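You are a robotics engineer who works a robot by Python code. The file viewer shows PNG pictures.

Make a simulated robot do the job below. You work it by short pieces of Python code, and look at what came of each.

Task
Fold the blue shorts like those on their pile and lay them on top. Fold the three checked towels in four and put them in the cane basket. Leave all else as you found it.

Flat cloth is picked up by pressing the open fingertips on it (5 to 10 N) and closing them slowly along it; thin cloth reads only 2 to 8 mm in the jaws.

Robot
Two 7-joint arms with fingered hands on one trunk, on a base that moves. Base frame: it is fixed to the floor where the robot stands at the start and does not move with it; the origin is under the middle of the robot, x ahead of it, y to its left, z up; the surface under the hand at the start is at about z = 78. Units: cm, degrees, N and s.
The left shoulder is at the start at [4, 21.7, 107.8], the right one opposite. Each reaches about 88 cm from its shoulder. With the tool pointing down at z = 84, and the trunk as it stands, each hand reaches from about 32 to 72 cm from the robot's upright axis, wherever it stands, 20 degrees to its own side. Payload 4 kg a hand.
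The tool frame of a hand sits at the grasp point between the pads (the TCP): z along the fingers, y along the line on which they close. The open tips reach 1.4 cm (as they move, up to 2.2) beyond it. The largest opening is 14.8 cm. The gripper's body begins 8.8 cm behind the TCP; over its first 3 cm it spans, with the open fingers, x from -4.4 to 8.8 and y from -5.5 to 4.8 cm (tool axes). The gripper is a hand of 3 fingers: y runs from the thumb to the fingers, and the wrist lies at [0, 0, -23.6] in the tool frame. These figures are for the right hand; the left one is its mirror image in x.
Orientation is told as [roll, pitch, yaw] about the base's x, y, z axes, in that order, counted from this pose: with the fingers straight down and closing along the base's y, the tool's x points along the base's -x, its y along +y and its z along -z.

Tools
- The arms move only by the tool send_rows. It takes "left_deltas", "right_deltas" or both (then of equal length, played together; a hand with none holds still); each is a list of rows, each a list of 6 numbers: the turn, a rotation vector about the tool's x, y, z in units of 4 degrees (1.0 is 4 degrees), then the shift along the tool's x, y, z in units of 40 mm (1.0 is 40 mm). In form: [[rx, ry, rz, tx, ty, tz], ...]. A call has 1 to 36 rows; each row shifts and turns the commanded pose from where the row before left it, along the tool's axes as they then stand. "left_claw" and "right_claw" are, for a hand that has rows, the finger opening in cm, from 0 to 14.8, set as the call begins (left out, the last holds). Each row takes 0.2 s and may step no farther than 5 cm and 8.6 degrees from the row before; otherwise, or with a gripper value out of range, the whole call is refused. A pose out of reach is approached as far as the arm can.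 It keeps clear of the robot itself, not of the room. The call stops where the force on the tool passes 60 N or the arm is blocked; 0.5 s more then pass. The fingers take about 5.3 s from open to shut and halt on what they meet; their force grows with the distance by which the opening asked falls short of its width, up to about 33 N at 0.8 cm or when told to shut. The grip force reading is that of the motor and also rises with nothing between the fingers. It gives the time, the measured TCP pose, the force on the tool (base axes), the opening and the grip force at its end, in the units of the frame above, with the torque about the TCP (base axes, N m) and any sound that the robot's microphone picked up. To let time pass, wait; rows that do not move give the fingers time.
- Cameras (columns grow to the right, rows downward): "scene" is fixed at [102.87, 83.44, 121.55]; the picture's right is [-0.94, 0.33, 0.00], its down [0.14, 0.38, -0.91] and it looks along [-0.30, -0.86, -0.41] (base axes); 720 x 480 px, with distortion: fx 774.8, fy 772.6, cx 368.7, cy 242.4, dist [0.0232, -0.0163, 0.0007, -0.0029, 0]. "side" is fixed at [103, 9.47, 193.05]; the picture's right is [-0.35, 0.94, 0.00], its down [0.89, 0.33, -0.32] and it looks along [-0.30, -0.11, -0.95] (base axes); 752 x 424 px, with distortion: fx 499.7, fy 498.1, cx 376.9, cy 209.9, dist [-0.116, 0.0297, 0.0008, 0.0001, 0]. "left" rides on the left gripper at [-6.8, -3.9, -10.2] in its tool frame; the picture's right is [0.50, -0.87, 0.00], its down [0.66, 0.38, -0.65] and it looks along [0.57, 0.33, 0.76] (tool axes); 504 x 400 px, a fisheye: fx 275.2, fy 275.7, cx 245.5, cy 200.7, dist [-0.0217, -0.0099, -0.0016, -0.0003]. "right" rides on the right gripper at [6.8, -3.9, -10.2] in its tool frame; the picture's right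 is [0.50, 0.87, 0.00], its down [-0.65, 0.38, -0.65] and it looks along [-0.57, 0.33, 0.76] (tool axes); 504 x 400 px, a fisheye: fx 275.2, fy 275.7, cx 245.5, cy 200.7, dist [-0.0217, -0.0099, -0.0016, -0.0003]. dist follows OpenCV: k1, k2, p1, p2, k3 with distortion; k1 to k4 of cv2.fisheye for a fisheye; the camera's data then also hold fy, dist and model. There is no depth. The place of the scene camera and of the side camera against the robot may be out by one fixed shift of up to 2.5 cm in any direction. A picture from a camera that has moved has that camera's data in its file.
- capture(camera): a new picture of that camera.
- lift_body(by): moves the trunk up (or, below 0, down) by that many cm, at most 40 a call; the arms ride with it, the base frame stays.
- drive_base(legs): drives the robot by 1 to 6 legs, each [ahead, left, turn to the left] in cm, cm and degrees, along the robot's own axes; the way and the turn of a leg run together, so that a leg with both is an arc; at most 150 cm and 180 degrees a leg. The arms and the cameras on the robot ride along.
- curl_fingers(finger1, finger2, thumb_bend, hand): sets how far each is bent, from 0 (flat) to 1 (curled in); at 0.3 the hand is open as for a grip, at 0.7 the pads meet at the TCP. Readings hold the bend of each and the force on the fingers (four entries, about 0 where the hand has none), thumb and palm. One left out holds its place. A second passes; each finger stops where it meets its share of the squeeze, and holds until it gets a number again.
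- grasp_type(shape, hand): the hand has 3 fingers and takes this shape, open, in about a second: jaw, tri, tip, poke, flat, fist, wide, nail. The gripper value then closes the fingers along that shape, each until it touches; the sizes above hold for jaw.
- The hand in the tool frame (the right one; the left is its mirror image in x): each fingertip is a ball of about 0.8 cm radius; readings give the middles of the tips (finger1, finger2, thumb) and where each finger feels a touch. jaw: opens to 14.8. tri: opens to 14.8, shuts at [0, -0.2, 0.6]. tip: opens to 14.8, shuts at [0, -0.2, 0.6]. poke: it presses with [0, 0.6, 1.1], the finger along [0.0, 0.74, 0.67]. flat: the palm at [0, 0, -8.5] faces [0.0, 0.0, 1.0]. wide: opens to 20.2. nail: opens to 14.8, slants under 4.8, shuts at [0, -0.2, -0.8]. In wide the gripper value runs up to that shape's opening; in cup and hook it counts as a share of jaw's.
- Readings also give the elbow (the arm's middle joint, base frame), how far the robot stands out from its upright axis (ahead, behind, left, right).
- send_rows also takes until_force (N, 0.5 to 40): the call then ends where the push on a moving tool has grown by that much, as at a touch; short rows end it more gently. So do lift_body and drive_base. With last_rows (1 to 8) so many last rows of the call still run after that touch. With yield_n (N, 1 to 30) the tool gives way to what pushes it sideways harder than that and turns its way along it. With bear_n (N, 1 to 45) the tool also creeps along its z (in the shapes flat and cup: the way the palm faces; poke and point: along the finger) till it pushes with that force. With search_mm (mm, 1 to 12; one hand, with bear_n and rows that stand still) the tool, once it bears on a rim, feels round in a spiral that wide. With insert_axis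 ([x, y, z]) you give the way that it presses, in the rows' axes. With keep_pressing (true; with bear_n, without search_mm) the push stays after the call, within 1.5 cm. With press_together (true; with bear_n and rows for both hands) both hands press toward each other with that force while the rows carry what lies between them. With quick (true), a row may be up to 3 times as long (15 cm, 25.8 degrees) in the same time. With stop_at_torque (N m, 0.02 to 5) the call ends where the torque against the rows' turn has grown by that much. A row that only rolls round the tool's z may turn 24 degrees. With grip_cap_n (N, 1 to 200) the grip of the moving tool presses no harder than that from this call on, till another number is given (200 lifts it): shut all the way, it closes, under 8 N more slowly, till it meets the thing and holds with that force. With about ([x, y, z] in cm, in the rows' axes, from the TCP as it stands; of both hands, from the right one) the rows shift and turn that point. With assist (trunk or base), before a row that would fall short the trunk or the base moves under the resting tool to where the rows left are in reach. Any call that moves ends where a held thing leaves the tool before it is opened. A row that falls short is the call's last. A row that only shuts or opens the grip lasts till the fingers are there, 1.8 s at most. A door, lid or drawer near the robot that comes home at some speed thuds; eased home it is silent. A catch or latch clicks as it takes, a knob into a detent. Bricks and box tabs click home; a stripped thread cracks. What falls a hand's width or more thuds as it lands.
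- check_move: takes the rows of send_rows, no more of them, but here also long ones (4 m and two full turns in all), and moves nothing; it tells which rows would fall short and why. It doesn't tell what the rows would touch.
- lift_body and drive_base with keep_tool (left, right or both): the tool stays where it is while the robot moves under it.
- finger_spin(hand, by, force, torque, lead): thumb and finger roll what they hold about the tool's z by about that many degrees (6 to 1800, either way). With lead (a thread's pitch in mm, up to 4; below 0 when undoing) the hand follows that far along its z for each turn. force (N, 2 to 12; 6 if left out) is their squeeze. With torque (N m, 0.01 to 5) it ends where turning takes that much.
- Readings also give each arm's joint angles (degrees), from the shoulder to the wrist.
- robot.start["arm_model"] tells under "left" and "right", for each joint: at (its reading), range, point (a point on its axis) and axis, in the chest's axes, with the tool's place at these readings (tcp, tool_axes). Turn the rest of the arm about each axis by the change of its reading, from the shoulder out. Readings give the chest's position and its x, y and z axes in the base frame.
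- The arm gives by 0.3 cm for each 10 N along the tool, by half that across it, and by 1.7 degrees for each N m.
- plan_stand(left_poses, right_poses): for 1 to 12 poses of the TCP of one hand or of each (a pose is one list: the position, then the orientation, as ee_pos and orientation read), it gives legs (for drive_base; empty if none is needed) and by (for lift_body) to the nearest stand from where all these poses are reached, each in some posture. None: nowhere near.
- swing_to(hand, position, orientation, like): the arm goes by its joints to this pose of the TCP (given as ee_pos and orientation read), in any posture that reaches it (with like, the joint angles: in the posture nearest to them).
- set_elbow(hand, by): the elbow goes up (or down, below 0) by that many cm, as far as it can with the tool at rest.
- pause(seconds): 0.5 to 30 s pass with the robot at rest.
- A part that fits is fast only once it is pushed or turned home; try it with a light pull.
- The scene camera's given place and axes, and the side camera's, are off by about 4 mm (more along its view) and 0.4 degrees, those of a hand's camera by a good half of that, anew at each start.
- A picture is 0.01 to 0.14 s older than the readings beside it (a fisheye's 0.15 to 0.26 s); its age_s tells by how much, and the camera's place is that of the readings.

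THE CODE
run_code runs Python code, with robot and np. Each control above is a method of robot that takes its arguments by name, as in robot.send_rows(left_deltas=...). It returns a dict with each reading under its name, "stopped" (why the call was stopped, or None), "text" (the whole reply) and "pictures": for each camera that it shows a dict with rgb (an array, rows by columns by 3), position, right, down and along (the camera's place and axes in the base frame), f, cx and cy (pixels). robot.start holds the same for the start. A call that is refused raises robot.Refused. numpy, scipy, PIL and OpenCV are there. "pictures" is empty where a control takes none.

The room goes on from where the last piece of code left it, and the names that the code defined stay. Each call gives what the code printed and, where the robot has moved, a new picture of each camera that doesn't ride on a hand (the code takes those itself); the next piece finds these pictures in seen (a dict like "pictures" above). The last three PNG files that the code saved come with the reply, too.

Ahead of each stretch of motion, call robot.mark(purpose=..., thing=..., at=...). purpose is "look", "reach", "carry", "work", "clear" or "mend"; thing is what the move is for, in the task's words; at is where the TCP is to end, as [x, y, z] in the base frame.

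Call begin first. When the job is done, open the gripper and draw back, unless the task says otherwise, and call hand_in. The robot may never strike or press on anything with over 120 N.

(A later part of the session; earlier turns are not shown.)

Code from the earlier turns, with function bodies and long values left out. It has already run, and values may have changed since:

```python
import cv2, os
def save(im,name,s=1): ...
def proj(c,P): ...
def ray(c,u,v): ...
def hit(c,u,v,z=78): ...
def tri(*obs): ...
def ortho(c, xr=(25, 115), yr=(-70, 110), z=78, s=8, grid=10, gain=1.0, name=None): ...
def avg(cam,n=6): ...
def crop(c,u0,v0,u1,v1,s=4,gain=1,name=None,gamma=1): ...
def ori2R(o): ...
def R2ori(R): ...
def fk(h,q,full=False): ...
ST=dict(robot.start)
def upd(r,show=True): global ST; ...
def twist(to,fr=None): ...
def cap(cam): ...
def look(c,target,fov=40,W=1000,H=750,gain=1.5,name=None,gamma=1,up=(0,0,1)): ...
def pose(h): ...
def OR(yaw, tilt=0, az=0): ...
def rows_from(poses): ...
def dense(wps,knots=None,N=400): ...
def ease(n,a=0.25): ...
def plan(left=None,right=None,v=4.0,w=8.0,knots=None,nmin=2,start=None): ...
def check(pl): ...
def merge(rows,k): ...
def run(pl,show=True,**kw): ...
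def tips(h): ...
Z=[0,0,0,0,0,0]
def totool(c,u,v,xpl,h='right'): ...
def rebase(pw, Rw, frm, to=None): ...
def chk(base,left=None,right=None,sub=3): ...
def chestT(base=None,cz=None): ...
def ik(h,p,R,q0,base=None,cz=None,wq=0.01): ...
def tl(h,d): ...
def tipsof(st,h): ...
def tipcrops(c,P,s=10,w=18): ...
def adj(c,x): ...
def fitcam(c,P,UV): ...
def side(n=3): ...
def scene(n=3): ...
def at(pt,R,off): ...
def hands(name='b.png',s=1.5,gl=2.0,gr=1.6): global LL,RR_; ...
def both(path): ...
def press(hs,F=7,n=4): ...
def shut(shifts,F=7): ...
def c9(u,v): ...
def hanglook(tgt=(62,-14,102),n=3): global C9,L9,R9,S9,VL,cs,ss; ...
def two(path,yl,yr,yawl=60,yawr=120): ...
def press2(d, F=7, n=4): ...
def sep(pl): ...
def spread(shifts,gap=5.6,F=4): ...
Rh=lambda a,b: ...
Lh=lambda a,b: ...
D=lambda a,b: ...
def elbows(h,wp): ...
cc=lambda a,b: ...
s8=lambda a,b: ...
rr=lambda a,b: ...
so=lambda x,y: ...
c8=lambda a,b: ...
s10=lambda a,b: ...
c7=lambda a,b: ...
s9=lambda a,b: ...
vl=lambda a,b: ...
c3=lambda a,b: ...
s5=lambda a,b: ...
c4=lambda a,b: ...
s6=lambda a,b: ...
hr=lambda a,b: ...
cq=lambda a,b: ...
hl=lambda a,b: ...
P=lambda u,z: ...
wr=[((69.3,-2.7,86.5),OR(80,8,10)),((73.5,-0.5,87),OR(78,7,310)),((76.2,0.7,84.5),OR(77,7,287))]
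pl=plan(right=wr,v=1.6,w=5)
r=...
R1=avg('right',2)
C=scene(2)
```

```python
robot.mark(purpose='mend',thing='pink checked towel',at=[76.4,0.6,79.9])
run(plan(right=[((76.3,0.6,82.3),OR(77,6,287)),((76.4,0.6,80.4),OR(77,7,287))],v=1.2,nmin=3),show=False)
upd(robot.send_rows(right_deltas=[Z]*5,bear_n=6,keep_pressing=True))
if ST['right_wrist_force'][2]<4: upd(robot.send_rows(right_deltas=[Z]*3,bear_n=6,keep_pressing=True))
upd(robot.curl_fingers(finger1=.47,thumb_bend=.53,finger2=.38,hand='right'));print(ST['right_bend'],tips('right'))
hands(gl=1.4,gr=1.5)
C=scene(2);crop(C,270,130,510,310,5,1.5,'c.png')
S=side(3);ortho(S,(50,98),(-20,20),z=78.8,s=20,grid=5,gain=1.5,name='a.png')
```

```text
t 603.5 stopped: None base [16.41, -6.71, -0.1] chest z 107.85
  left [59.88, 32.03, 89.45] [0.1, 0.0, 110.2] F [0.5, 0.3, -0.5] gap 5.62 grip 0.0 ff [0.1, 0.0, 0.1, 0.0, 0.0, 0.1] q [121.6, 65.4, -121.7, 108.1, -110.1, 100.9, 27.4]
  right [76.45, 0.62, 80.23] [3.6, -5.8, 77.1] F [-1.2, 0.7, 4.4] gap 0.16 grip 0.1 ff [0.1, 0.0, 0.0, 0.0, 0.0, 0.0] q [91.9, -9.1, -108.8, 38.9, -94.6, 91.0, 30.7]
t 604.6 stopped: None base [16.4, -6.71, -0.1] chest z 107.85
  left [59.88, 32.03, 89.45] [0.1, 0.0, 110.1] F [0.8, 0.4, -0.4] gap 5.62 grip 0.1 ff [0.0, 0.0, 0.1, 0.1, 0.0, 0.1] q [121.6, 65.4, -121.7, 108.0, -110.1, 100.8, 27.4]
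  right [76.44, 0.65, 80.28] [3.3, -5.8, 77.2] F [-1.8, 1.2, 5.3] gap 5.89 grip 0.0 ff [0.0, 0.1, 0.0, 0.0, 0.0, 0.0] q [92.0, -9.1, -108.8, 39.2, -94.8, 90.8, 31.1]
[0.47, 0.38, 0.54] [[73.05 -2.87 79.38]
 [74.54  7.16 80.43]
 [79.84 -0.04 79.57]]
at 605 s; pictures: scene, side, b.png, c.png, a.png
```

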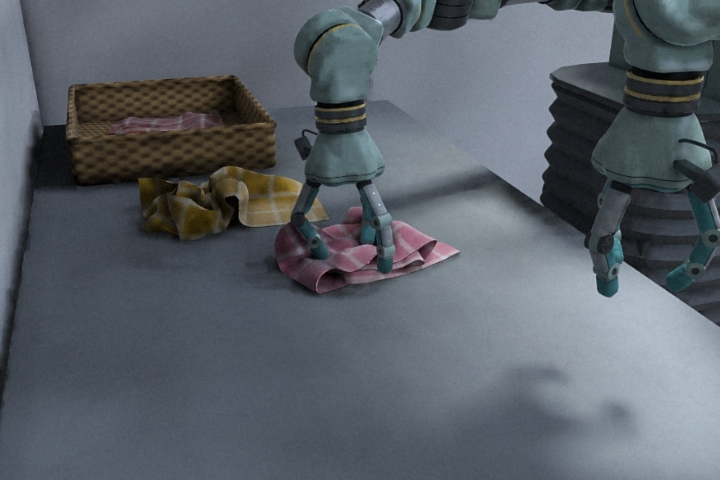

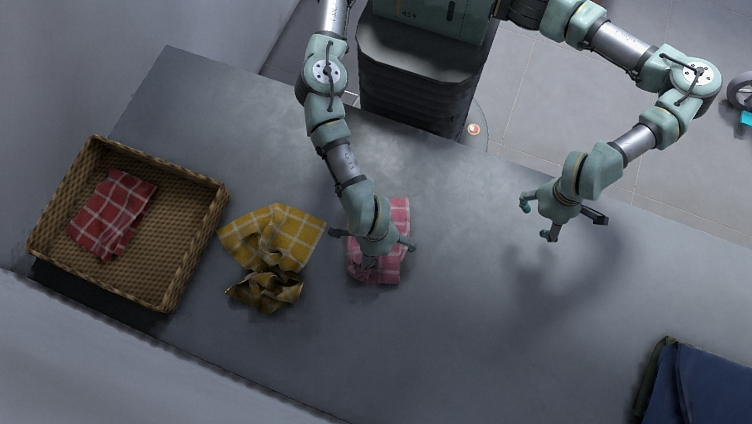

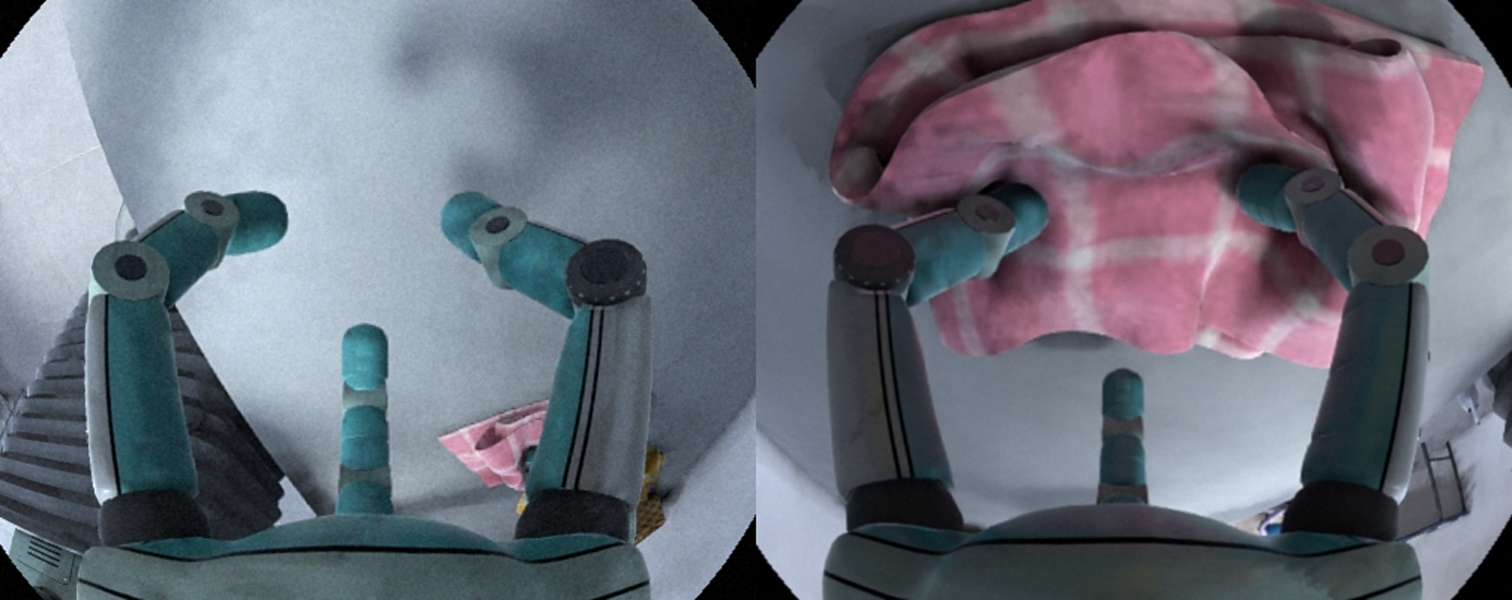

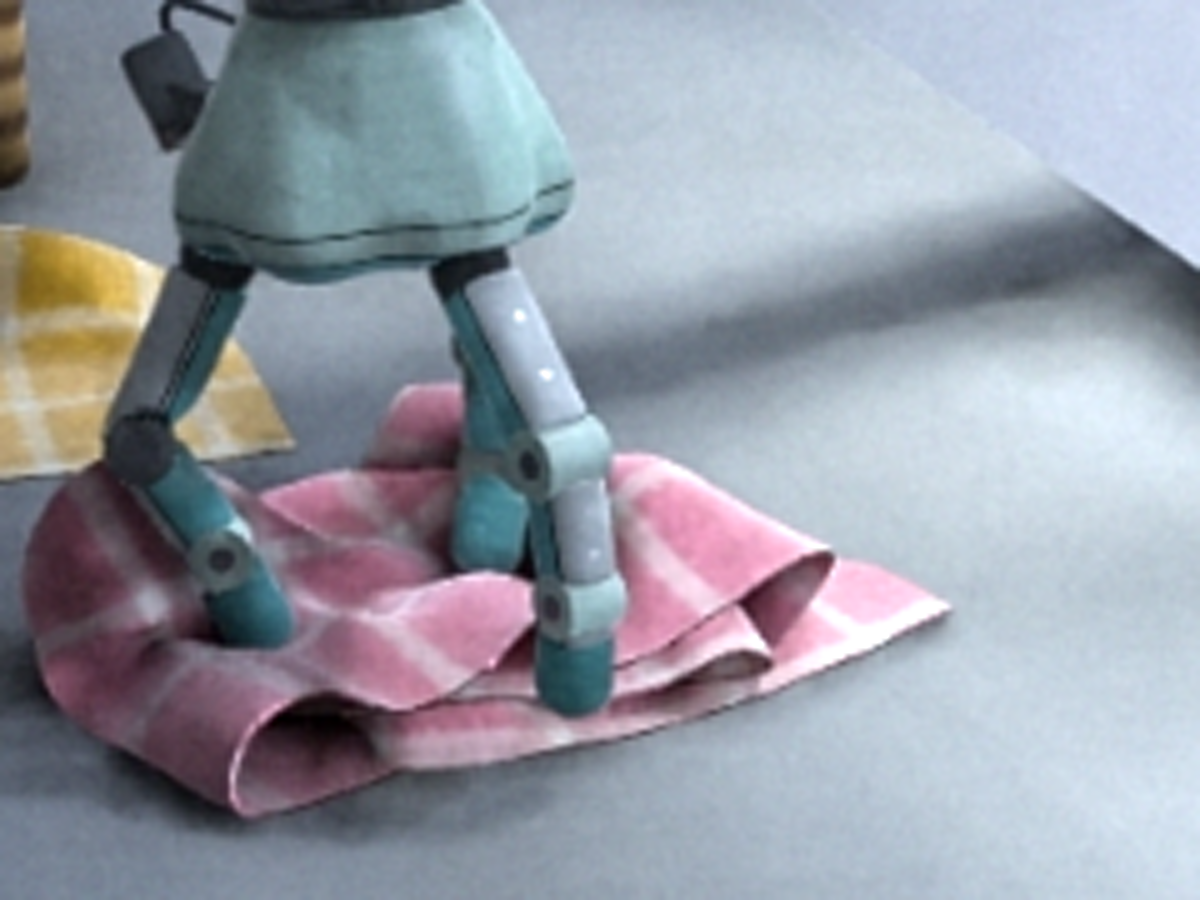

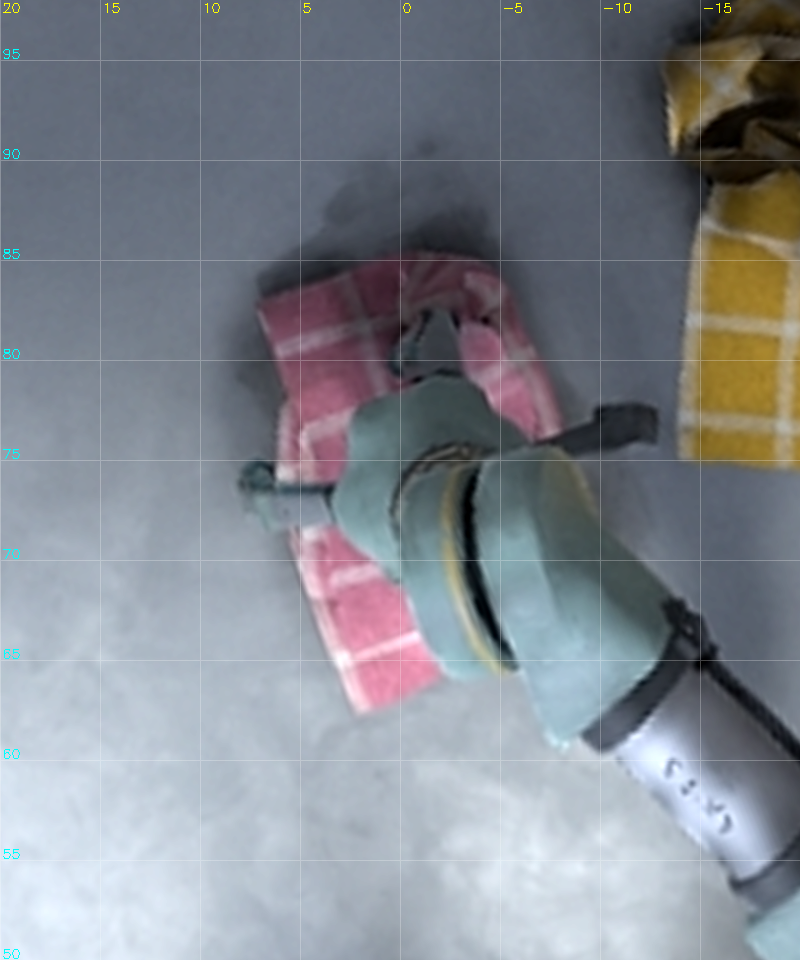

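```python
robot.mark(purpose='mend',thing='pink checked towel',at=[82.5,1.3,85])
wr=[((76.5,0.7,84),OR(77,7,287)),((77.3,0.8,86.5),OR(77,7,287))]
r=run(plan(right=wr,v=1.8,nmin=3))
if r['stopped']: r=run(plan(right=wr[1:],v=1.8,nmin=2))
upd(robot.drive_base(legs=[twist((20.3,3,0))],keep_tool='right'))
C=scene(3);S=side(3);R1=avg('right',3)
save(np.clip(R1['rgb']*1.4,0,255).astype(np.uint8),'b.png',2.2)
crop(C,260,130,500,310,5,1.5,'c.png')
ortho(S,(55,95),(-18,18),z=79.3,s=24,grid=5,gain=1.5,name='a.png')
```

```text
t 606.0 stopped: stopped in row 5 (right hand): the held thing left the tool; the commanded pose is now the measured one base [16.41, -6.71, -0.1] chest z 107.85
  left [59.9, 32.06, 89.43] [0.1, 0.0, 110.2] F [0.5, -0.2, -0.4] gap 5.62 grip 0.0 ff [0.0, 0.0, 0.0, 0.0, 0.1, 0.0] q [121.7, 65.5, -121.7, 108.1, -110.1, 100.9, 27.5]
  right [77.08, 0.82, 85.69] [3.9, -6.2, 76.6] F [-0.7, 0.9, -0.7] gap 6.26 grip 0.0 ff [0.0, 0.1, 0.0, 0.1, 0.1, 0.0] q [96.8, -10.4, -108.5, 35.2, -93.0, 97.3, 26.2]
t 607.4 stopped: None base [16.41, -6.71, -0.1] chest z 107.85
  left [59.9, 32.03, 89.44] [0.1, 0.0, 110.1] F [0.3, -0.2, -0.3] gap 5.62 grip 0.1 ff [0.1, 0.1, 0.0, 0.0, 0.0, 0.0] q [121.7, 65.4, -121.7, 108.2, -110.1, 100.9, 27.5]
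  right [77.14, 0.8, 86.47] [3.5, -6.0, 76.7] F [-0.3, 0.4, 0.2] gap 6.26 grip 0.0 ff [0.0, 0.0, 0.0, 0.0, 0.0, 0.1] q [97.6, -10.5, -108.5, 35.3, -93.1, 97.9, 26.2]
t 610.5 stopped: None base [20.04, 2.86, -0.2] chest z 107.85
  left [63.72, 41.96, 89.44] [0.1, 0.0, 110.1] F [0.4, 0.6, -0.2] gap 5.62 grip 0.0 ff [0.1, 0.1, 0.0, 0.1, 0.1, 0.0] q [121.6, 65.5, -121.7, 108.1, -110.1, 100.9, 27.3]
  right [76.97, 0.83, 86.47] [3.5, -6.0, 76.6] F [0.4, 1.3, 0.3] gap 6.26 grip 0.1 ff [0.0, 0.1, 0.0, 0.0, 0.0, 0.1] q [101.5, 11.9, -107.1, 71.8, -95.6, 89.6, 42.5]
at 610 s; pictures: scene, side, b.png, c.png, a.png
```

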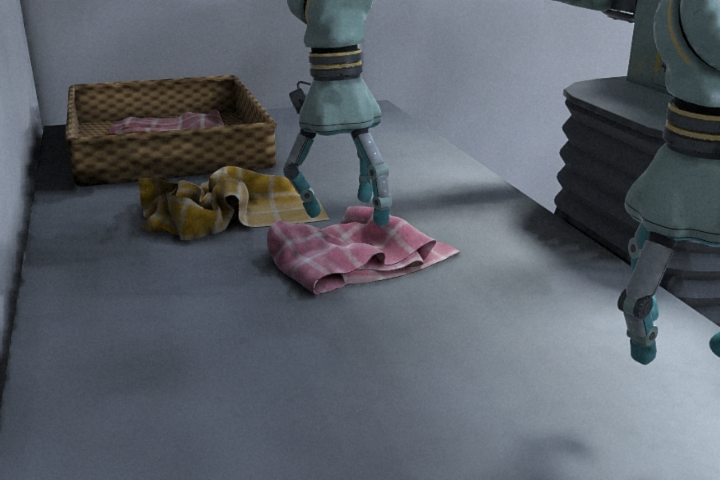

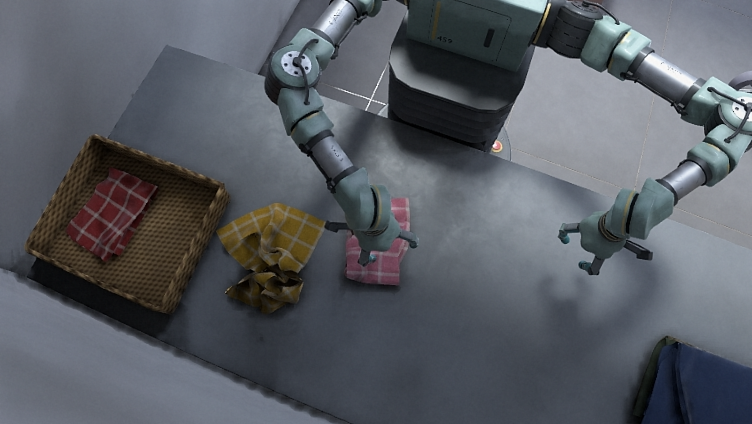

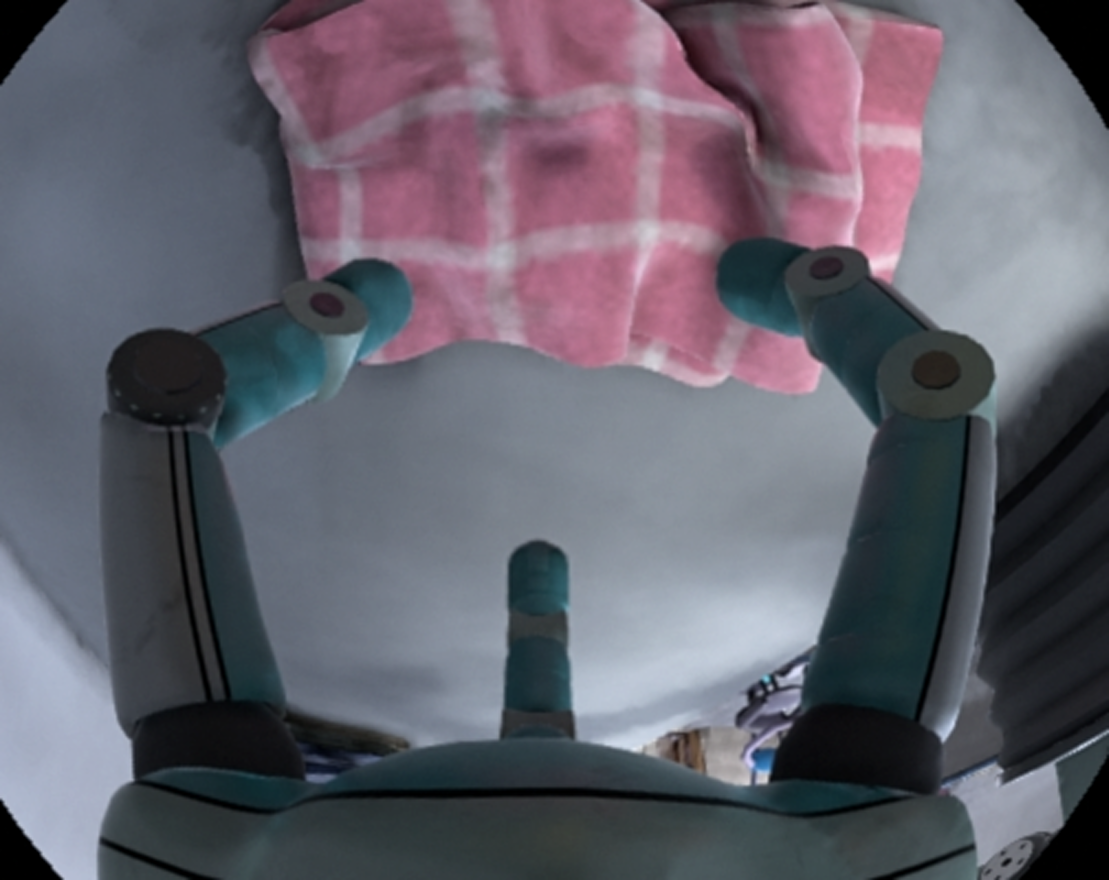

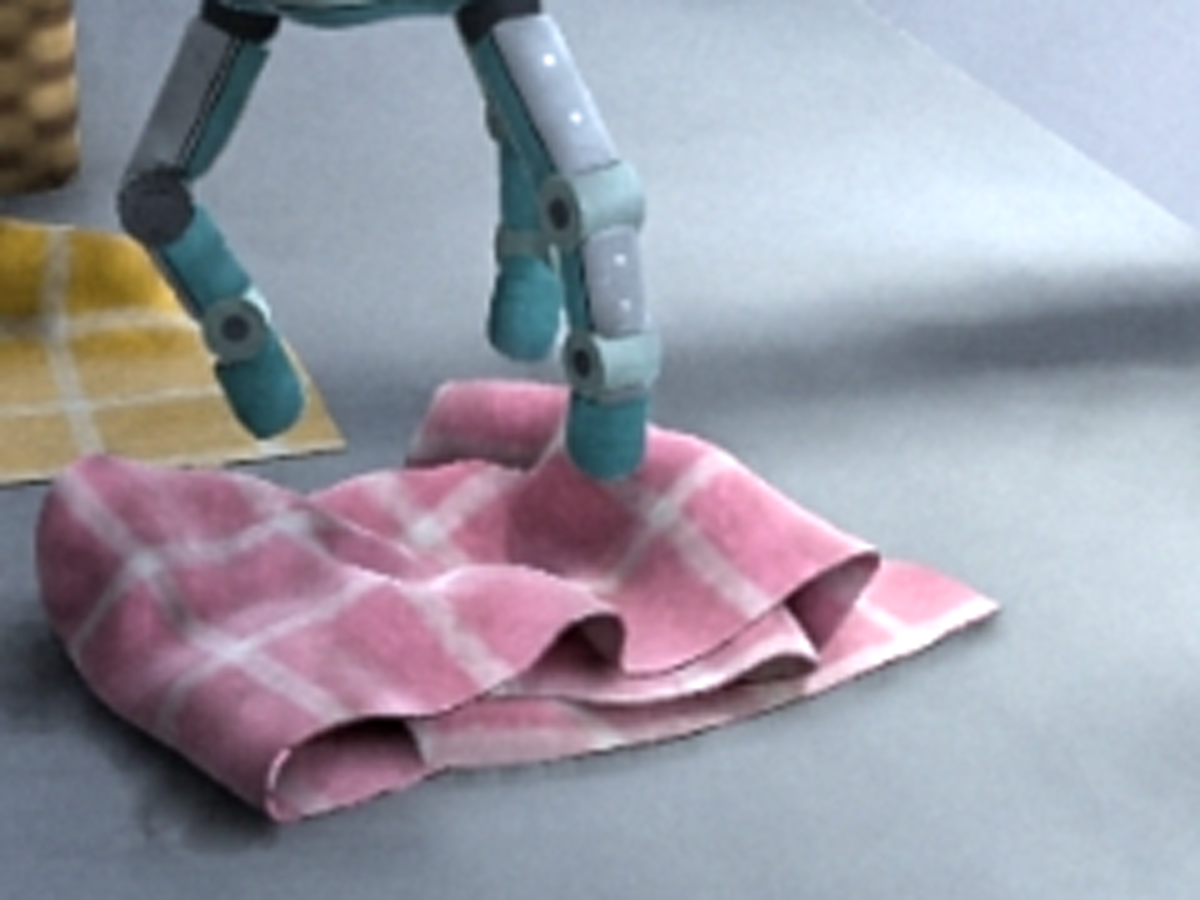

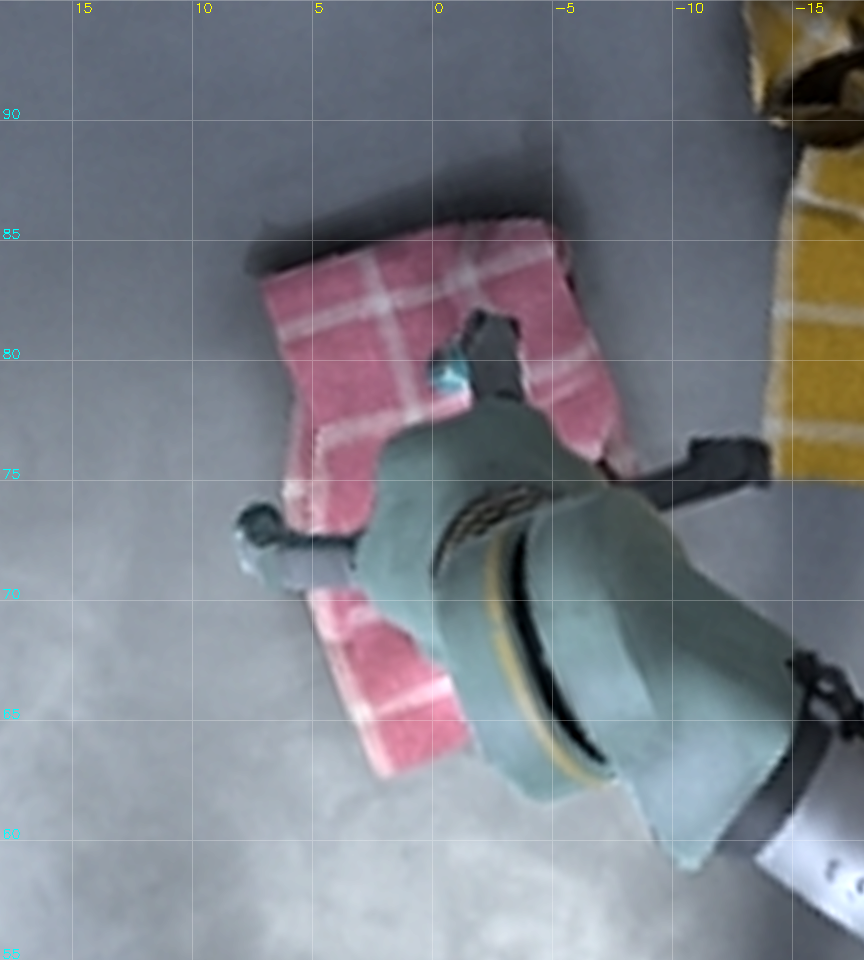

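```python
rr=lambda a,b:(R1,(a+.5)/2.2-.5,(b+.5)/2.2-.5)
c5=lambda a,b:(C,260+(a+.5)/5-.5,130+(b+.5)/5-.5)
for n,a,z in[('free fold corner',(942,30),79.3),('free t1',(922,135),78.9),('free t2',(897,268),78.6),('free open corner',(815,392),78.2),('hem -y',(858,80),81),('hem mid',(862,190),81),('fold -y',(250,45),81),('fold mid',(290,165),80),('fold t2',(305,250),79.5),('cross 11.6/t1',(645,97),80.3),('cross 11.6/t2',(648,237),80.3),('cross16.5/t1',(487,100),80.5)]:
    print(n,hit(*rr(*a),z).round(1))
print(tri(rr(815,392),c5(1000,606)),tri(rr(345,165),c5(145,562)),tri(rr(497,255),c5(400,582)))
print(robot.start['arm_model']['right']['range'])
```

```text
free fold corner [ 68.4 -10.9  79.3]
free t1 [66.9 -7.4 78.9]
free t2 [64.5 -2.5 78.6]
free open corner [63.9  4.2 78.2]
hem -y [71.2 -7.8 81. ]
hem mid [69.4 -5.  81. ]
fold -y [86.  -4.2 81. ]
fold mid [84.8 -0.4 80. ]
fold t2 [84.2  2.7 79.5]
cross 11.6/t1 [75.9 -4.8 80.3]
cross 11.6/t2 [74.3 -0.9 80.3]
cross16.5/t1 [79.7 -3.5 80.5]
(array([63.69,  4.04, 78.92]), [0.6244288261953328, 0.6244288261953433]) (array([83.31, -1.35, 81.22]), [0.48559244754167713, 0.4855924475417015]) (array([78.14,  0.79, 80.81]), [0.1676106391783583, 0.16761063917838268])
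[[-66.0, 170.0], [-23.0, 147.0], [-147.0, 147.0], [2.0, 144.0], [-164.0, 164.0], [-164.0, 164.0], [-172.0, 172.0]]
at 610 s; pictures: none, as the robot has not moved
```

```python
robot.mark(purpose='mend',thing='pink checked towel',at=[68.9,-3.2,80])
wr=[((72,-1.6,86.3),OR(96,3,287)),((68.9,-3.2,83.6),OR(110,2,200))]
pl=plan(right=wr,v=1.3,w=5)
r=check(pl)
if 'every row' in r['text']:
    run(pl,right_claw=5.6)
    R1=avg('right',3)
    save(np.clip(R1['rgb']*1.4,0,255).astype(np.uint8),'b.png',2.2)
    im=ortho(R1,(58,84),(-14,10),z=78.7,s=32,grid=2,gain=1.3)
    for t in tips('right'): cv2.circle(im,(int((10-t[1])*32),int((84-t[0])*32)),10,(255,255,0),2)
    save(im,'a.png');print(tips('right'))
    C=scene(3);crop(C,260,130,500,310,5,1.5,'c.png')
```

```text
11 rows: every row is in reach
right fingertips at the last pose, as now bent (base frame): [[68.2, -8.1, 82.9], [64.0, 1.2, 82.9], [72.7, -1.8, 83.1]]
t 613.8 stopped: None base [20.03, 2.86, -0.2] chest z 107.85
  left [63.72, 41.95, 89.44] [0.1, 0.0, 110.1] F [0.7, 0.4, -0.2] gap 5.62 grip 0.1 ff [0.0, 0.0, 0.1, 0.1, 0.1, 0.0] q [121.6, 65.5, -121.7, 108.0, -110.1, 100.8, 27.3]
  right [69.07, -3.14, 83.61] [-2.0, -0.1, 109.7] F [-0.8, 1.0, 0.6] gap 5.62 grip 0.1 ff [0.1, 0.0, 0.1, 0.0, 0.0, 0.0] q [104.4, 20.0, -111.6, 100.2, -104.9, 83.3, 32.9]
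[[68.44 -6.66 82.9 ]
 [66.34 -0.86 82.84]
 [72.51 -1.91 83.1 ]]
at 614 s; pictures: scene, side, b.png, a.png, c.png
```

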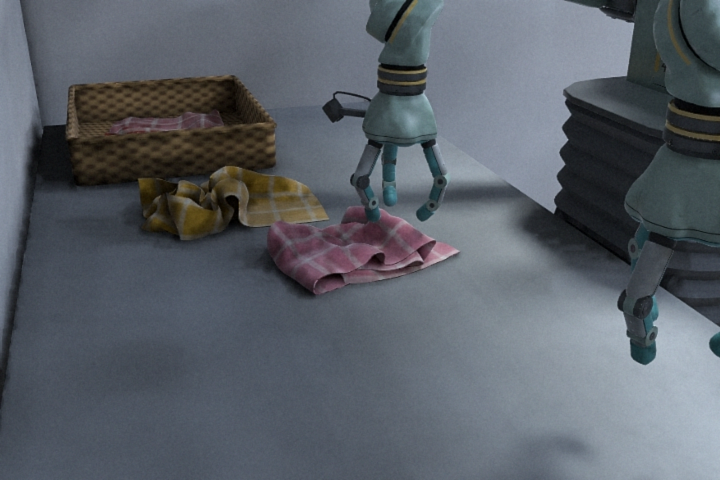

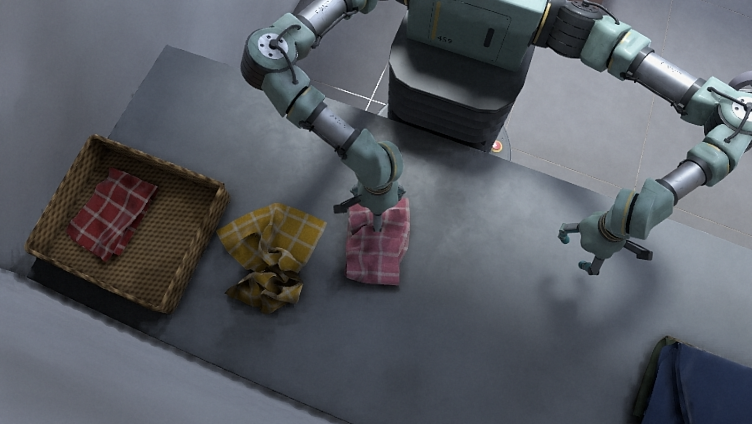

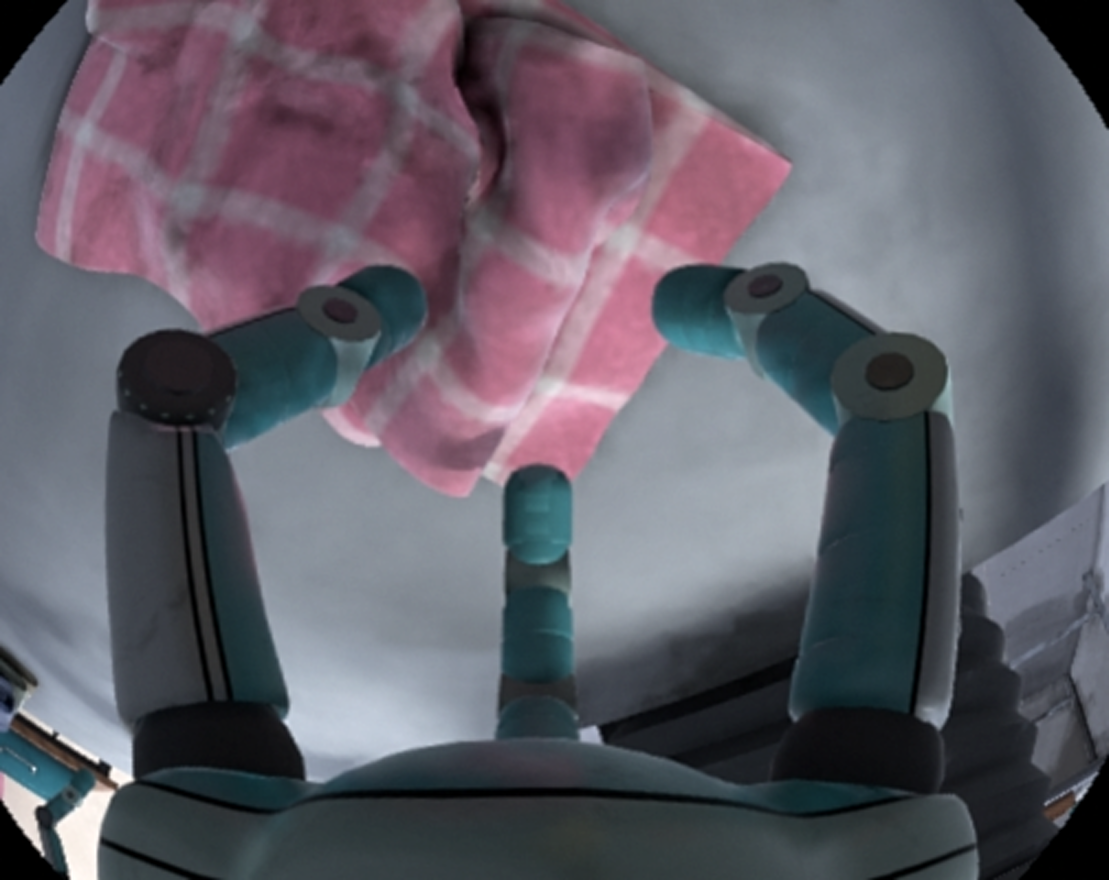

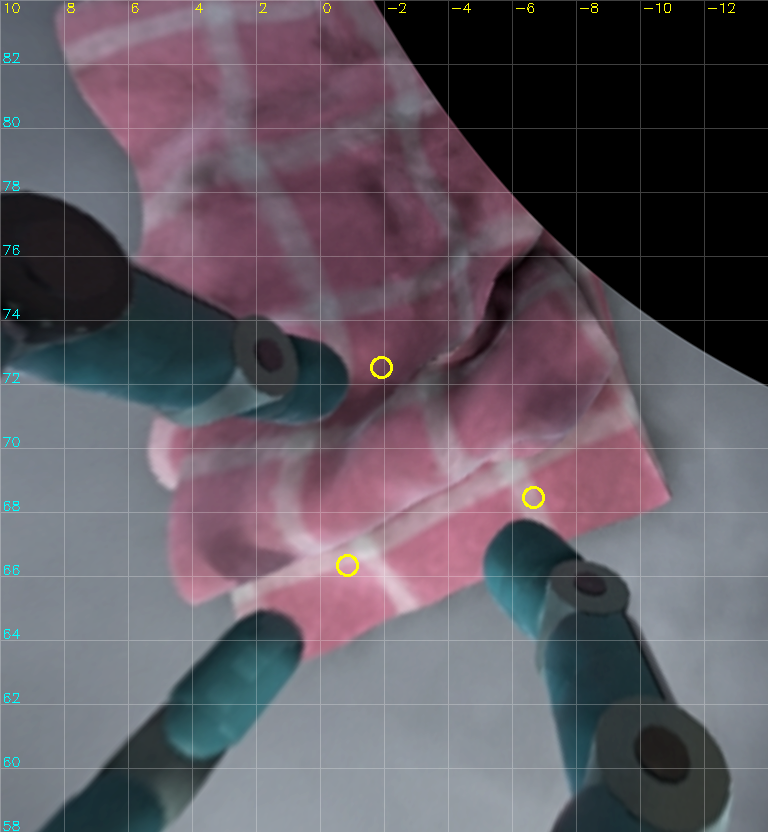

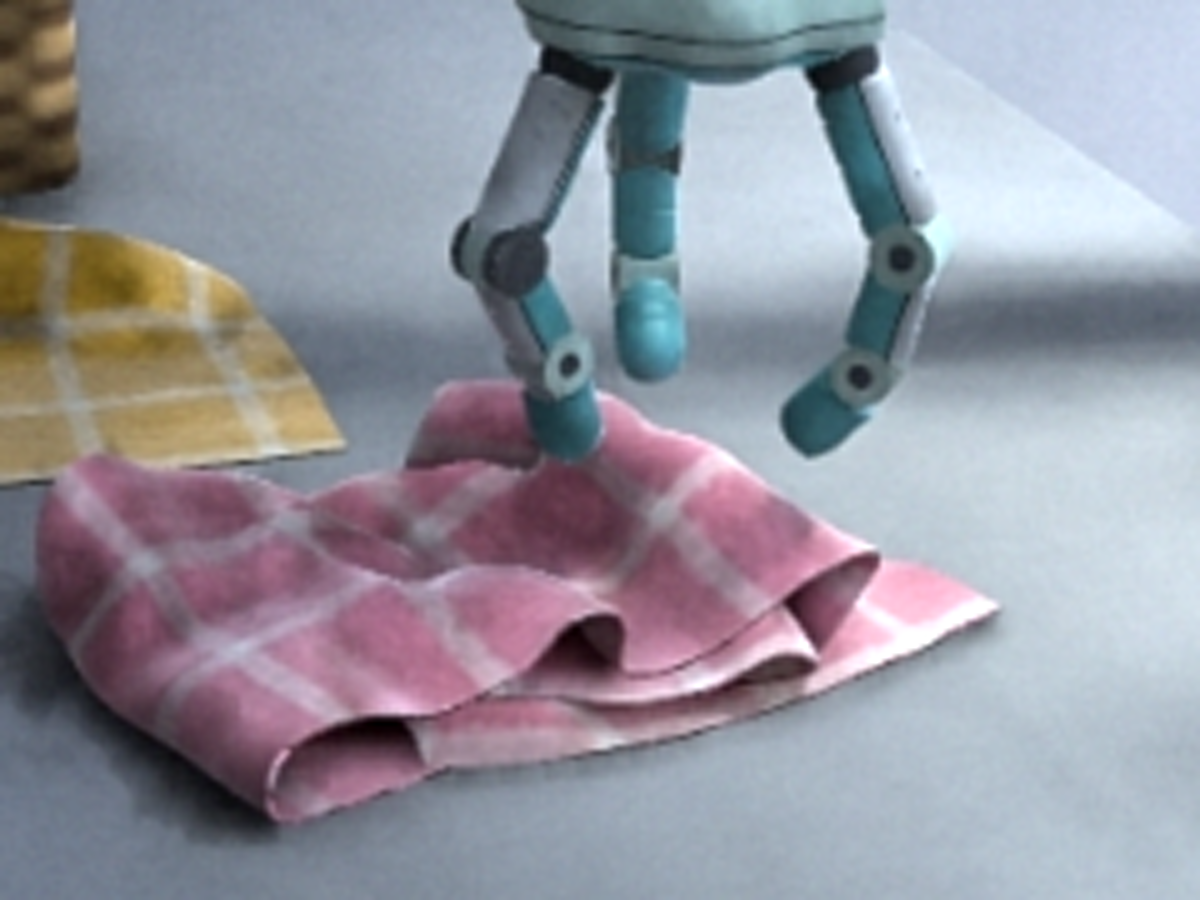

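```python
run(plan(right=[((68.85,-3.4,81.7),OR(110,2,200))],v=1.0,nmin=2),show=False)
press2({'right':(0,0)},6,n=5)
print(tips('right'))
upd(robot.curl_fingers(thumb_bend=.31,hand='right'));print(ST['right_bend'],tips('right'))
R1=avg('right',3)
save(np.clip(R1['rgb']*1.4,0,255).astype(np.uint8),'b.png',2.2)
C=scene(3);crop(C,250,130,490,310,5,1.5,'c.png')
S=side(3);ortho(S,(55,95),(-18,18),z=79.3,s=24,grid=5,gain=1.5,name='a.png')
```

```text
t 616.5 stopped: None base [20.03, 2.86, -0.2] chest z 107.85
  left [63.71, 41.94, 89.44] [0.1, 0.0, 110.1] F [0.5, 0.5, 0.0] gap 5.62 grip 0.1 ff [0.0, 0.0, 0.0, 0.0, 0.1, 0.0] q [121.5, 65.4, -121.7, 107.9, -110.1, 100.8, 27.3]
  right [68.91, -3.36, 79.7] [-2.0, 0.0, 110.2] F [-0.4, -0.5, 6.7] gap 5.65 grip 0.1 ff [0.1, 0.0, 0.1, 0.0, 0.0, 0.1] q [100.3, 19.7, -113.3, 100.0, -108.2, 80.3, 34.8]
[[68.31 -6.88 79.  ]
 [66.16 -1.1  78.93]
 [72.34 -2.1  79.19]]
t 617.9 stopped: None base [20.03, 2.86, -0.2] chest z 107.85
  left [63.7, 41.95, 89.45] [0.1, 0.0, 110.1] F [0.6, 0.3, -0.5] gap 5.62 grip 0.1 ff [0.1, 0.0, 0.1, 0.0, 0.0, 0.0] q [121.6, 65.5, -121.7, 107.9, -110.1, 100.8, 27.3]
  right [68.9, -3.36, 79.69] [-1.9, 0.1, 110.2] F [-0.3, -0.2, 6.3] gap 8.98 grip 0.1 ff [0.0, 0.0, 0.0, 0.0, 0.1, 0.0] q [100.4, 19.6, -113.3, 100.0, -108.2, 80.4, 34.8]
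[0.55, 0.55, 0.32] [[68.3  -6.88 79.  ]
 [66.15 -1.1  78.91]
 [76.65 -0.56 79.37]]
at 618 s; pictures: scene, side, b.png, c.png, a.png
```

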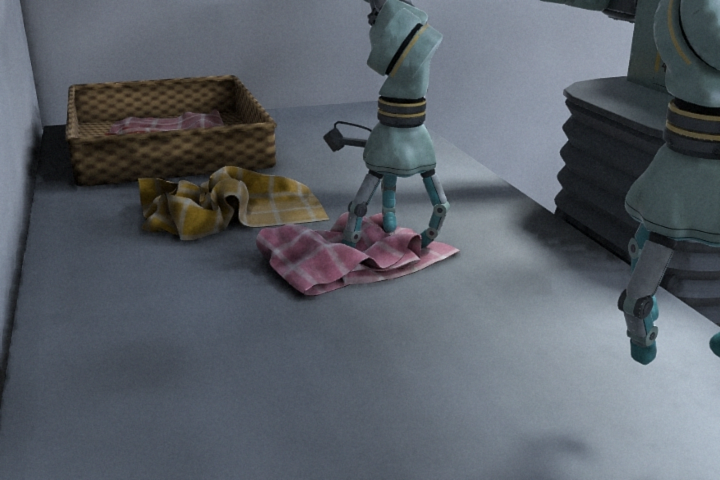

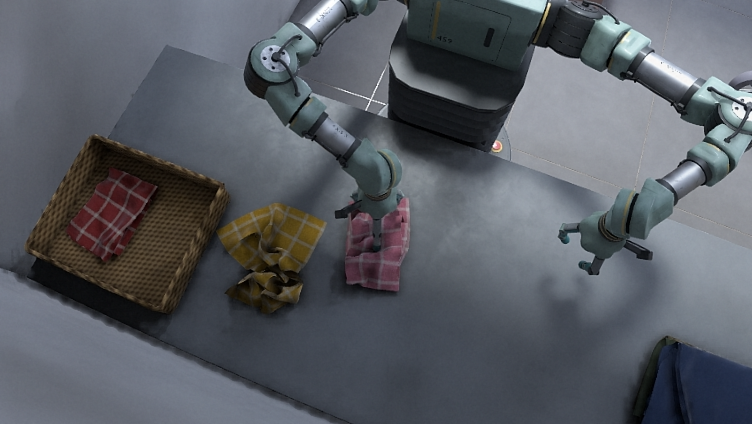

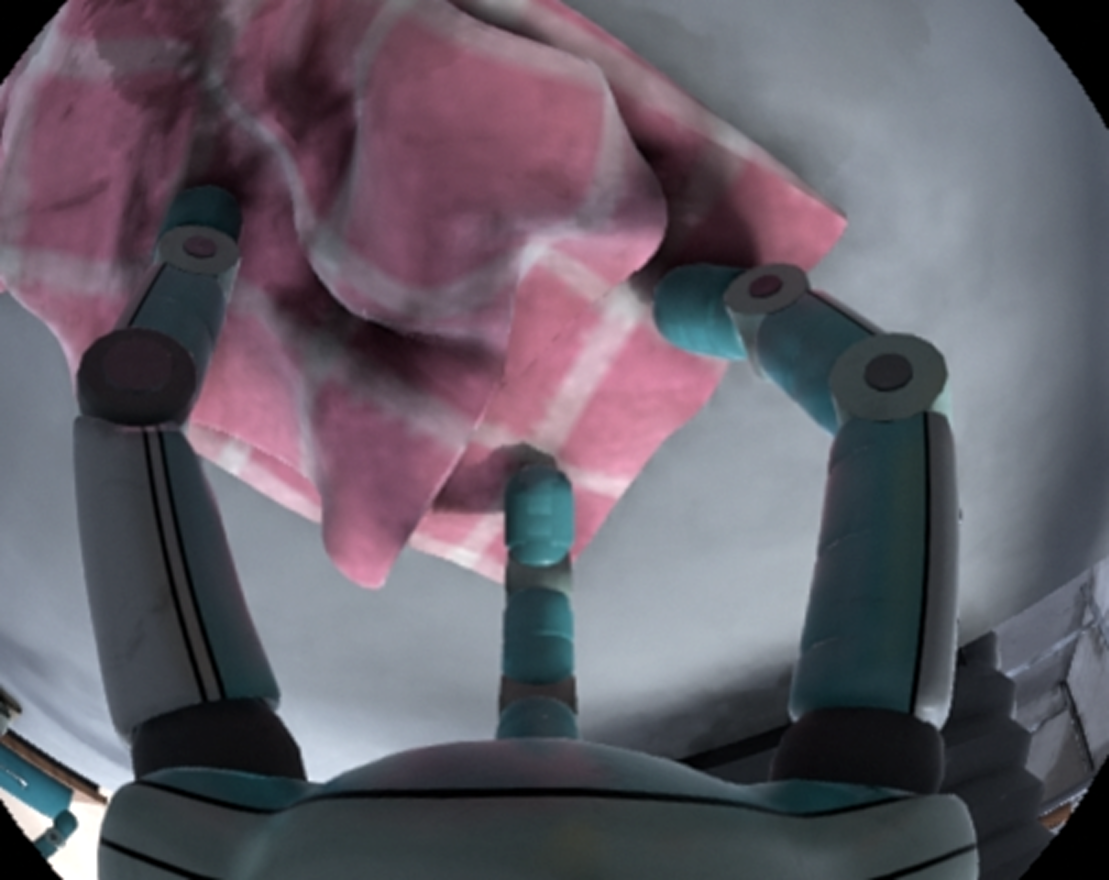

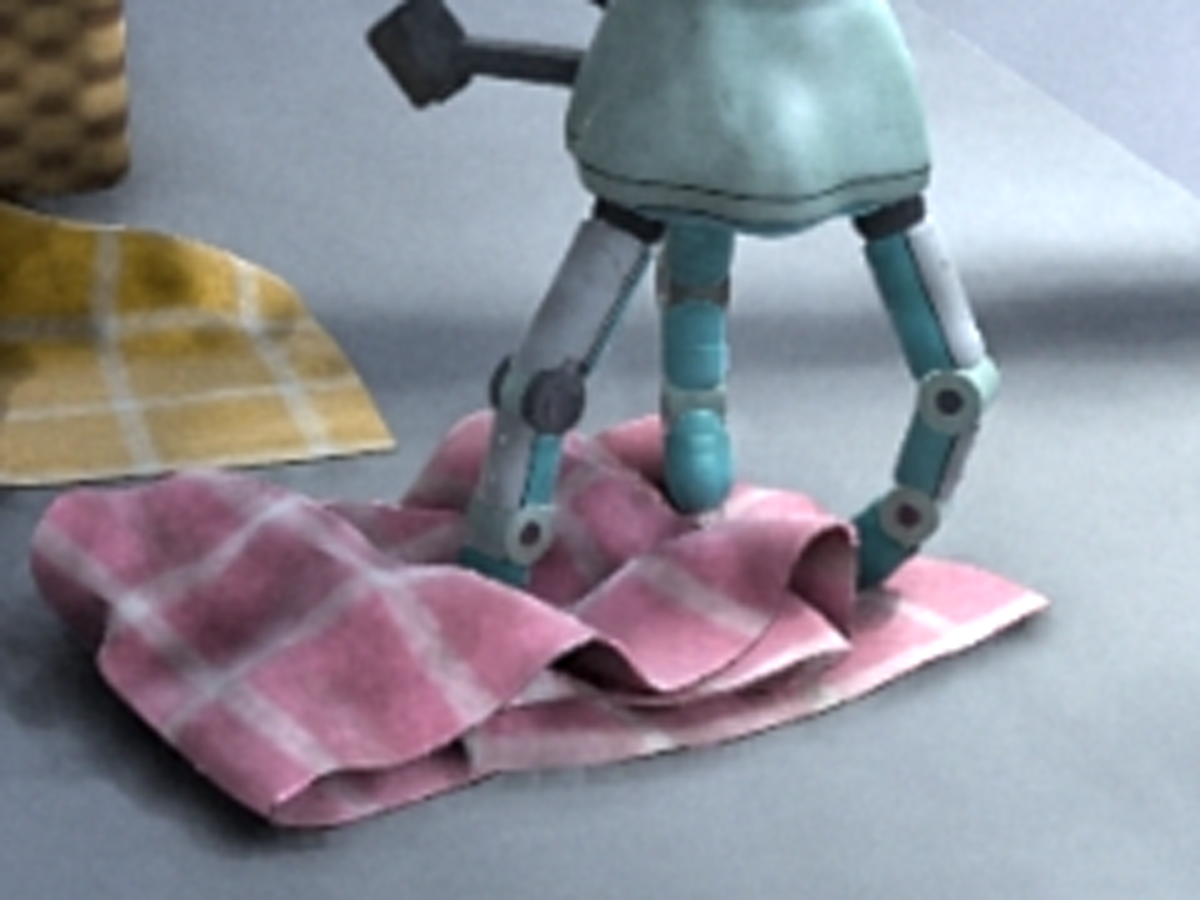

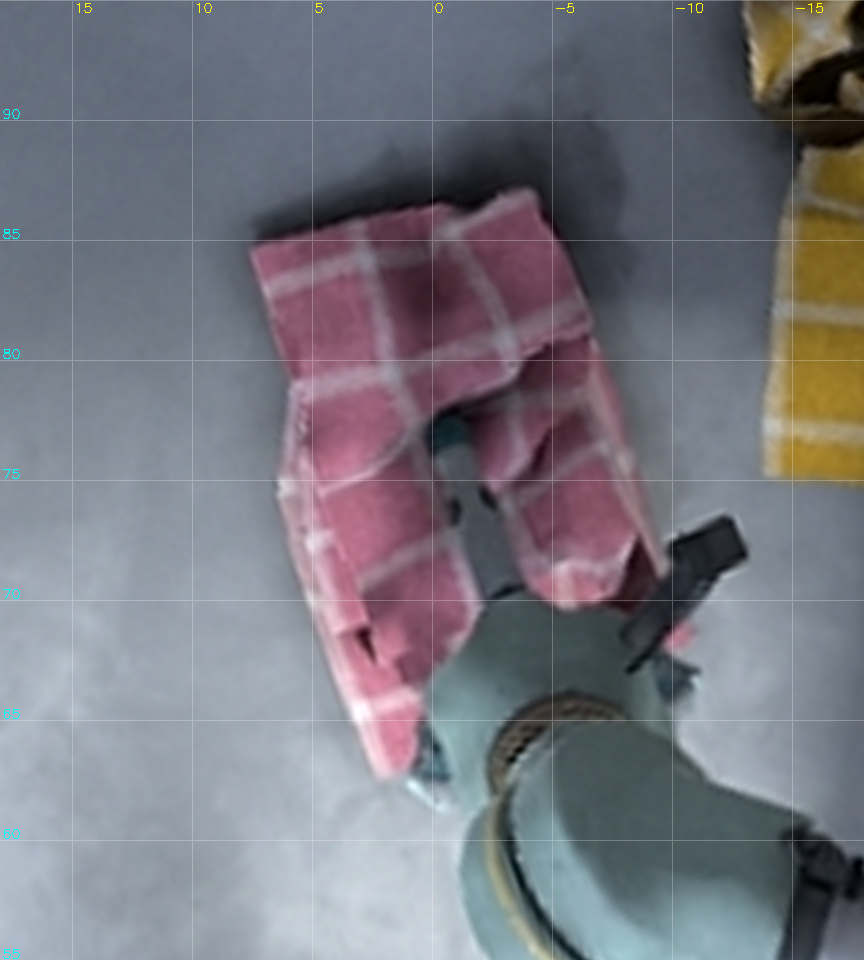

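```python
robot.mark(purpose='reach',thing='pink checked towel',at=[83.9,2.3,80])
wr=[((69.2,-3.3,85.3),OR(109,2,200))]
r=run(plan(right=wr,v=1.8,nmin=3),show=False)
if r['stopped'] and pose('right')[0][2]<84.3: r=run(plan(right=wr,v=1.8,nmin=2),show=False)
Rg=OR(75,7,302)
wr=[((76,-0.8,87),OR(95,4,290)),((83.9,2.3,84.2),Rg)]
pl=plan(right=wr,v=2.2,w=6)
r=check(pl)
if 'every row' in r['text']:
    run(pl,right_claw=5.7)
    R1=avg('right',3)
    save(np.clip(R1['rgb']*1.4,0,255).astype(np.uint8),'b.png',2.2)
    im=ortho(R1,(66,94),(-12,12),z=80,s=32,grid=2,gain=1.4)
    for t in tips('right'): cv2.circle(im,(int((12-t[1])*32),int((94-t[0])*32)),10,(255,255,0),2)
    save(im,'a.png');print(tips('right'))
    C=scene(3);crop(C,230,130,470,310,5,1.5,'c.png')
```

```text
10 rows: every row is in reach
right fingertips at the last pose, as now bent (base frame): [[81.2, -0.1, 83.5], [82.9, 5.8, 84.0], [91.8, 0.3, 82.9]]
t 622.6 stopped: None base [20.03, 2.86, -0.2] chest z 107.85
  left [63.72, 41.94, 89.45] [0.1, 0.0, 110.1] F [0.4, 0.7, -0.8] gap 5.62 grip 0.0 ff [0.1, 0.0, 0.1, 0.0, 0.0, 0.0] q [121.7, 65.5, -121.7, 108.2, -110.1, 100.9, 27.4]
  right [84.09, 2.38, 84.18] [5.2, -4.8, 74.9] F [-0.9, 0.8, 0.4] gap 5.71 grip 0.0 ff [0.0, 0.0, 0.1, 0.1, 0.1, 0.0] q [94.8, -5.4, -111.6, 28.7, -92.3, 100.7, 15.0]
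[[81.58 -0.12 83.45]
 [83.08  5.87 83.9 ]
 [87.54  1.66 83.25]]
at 623 s; pictures: scene, side, b.png, a.png, c.png
```

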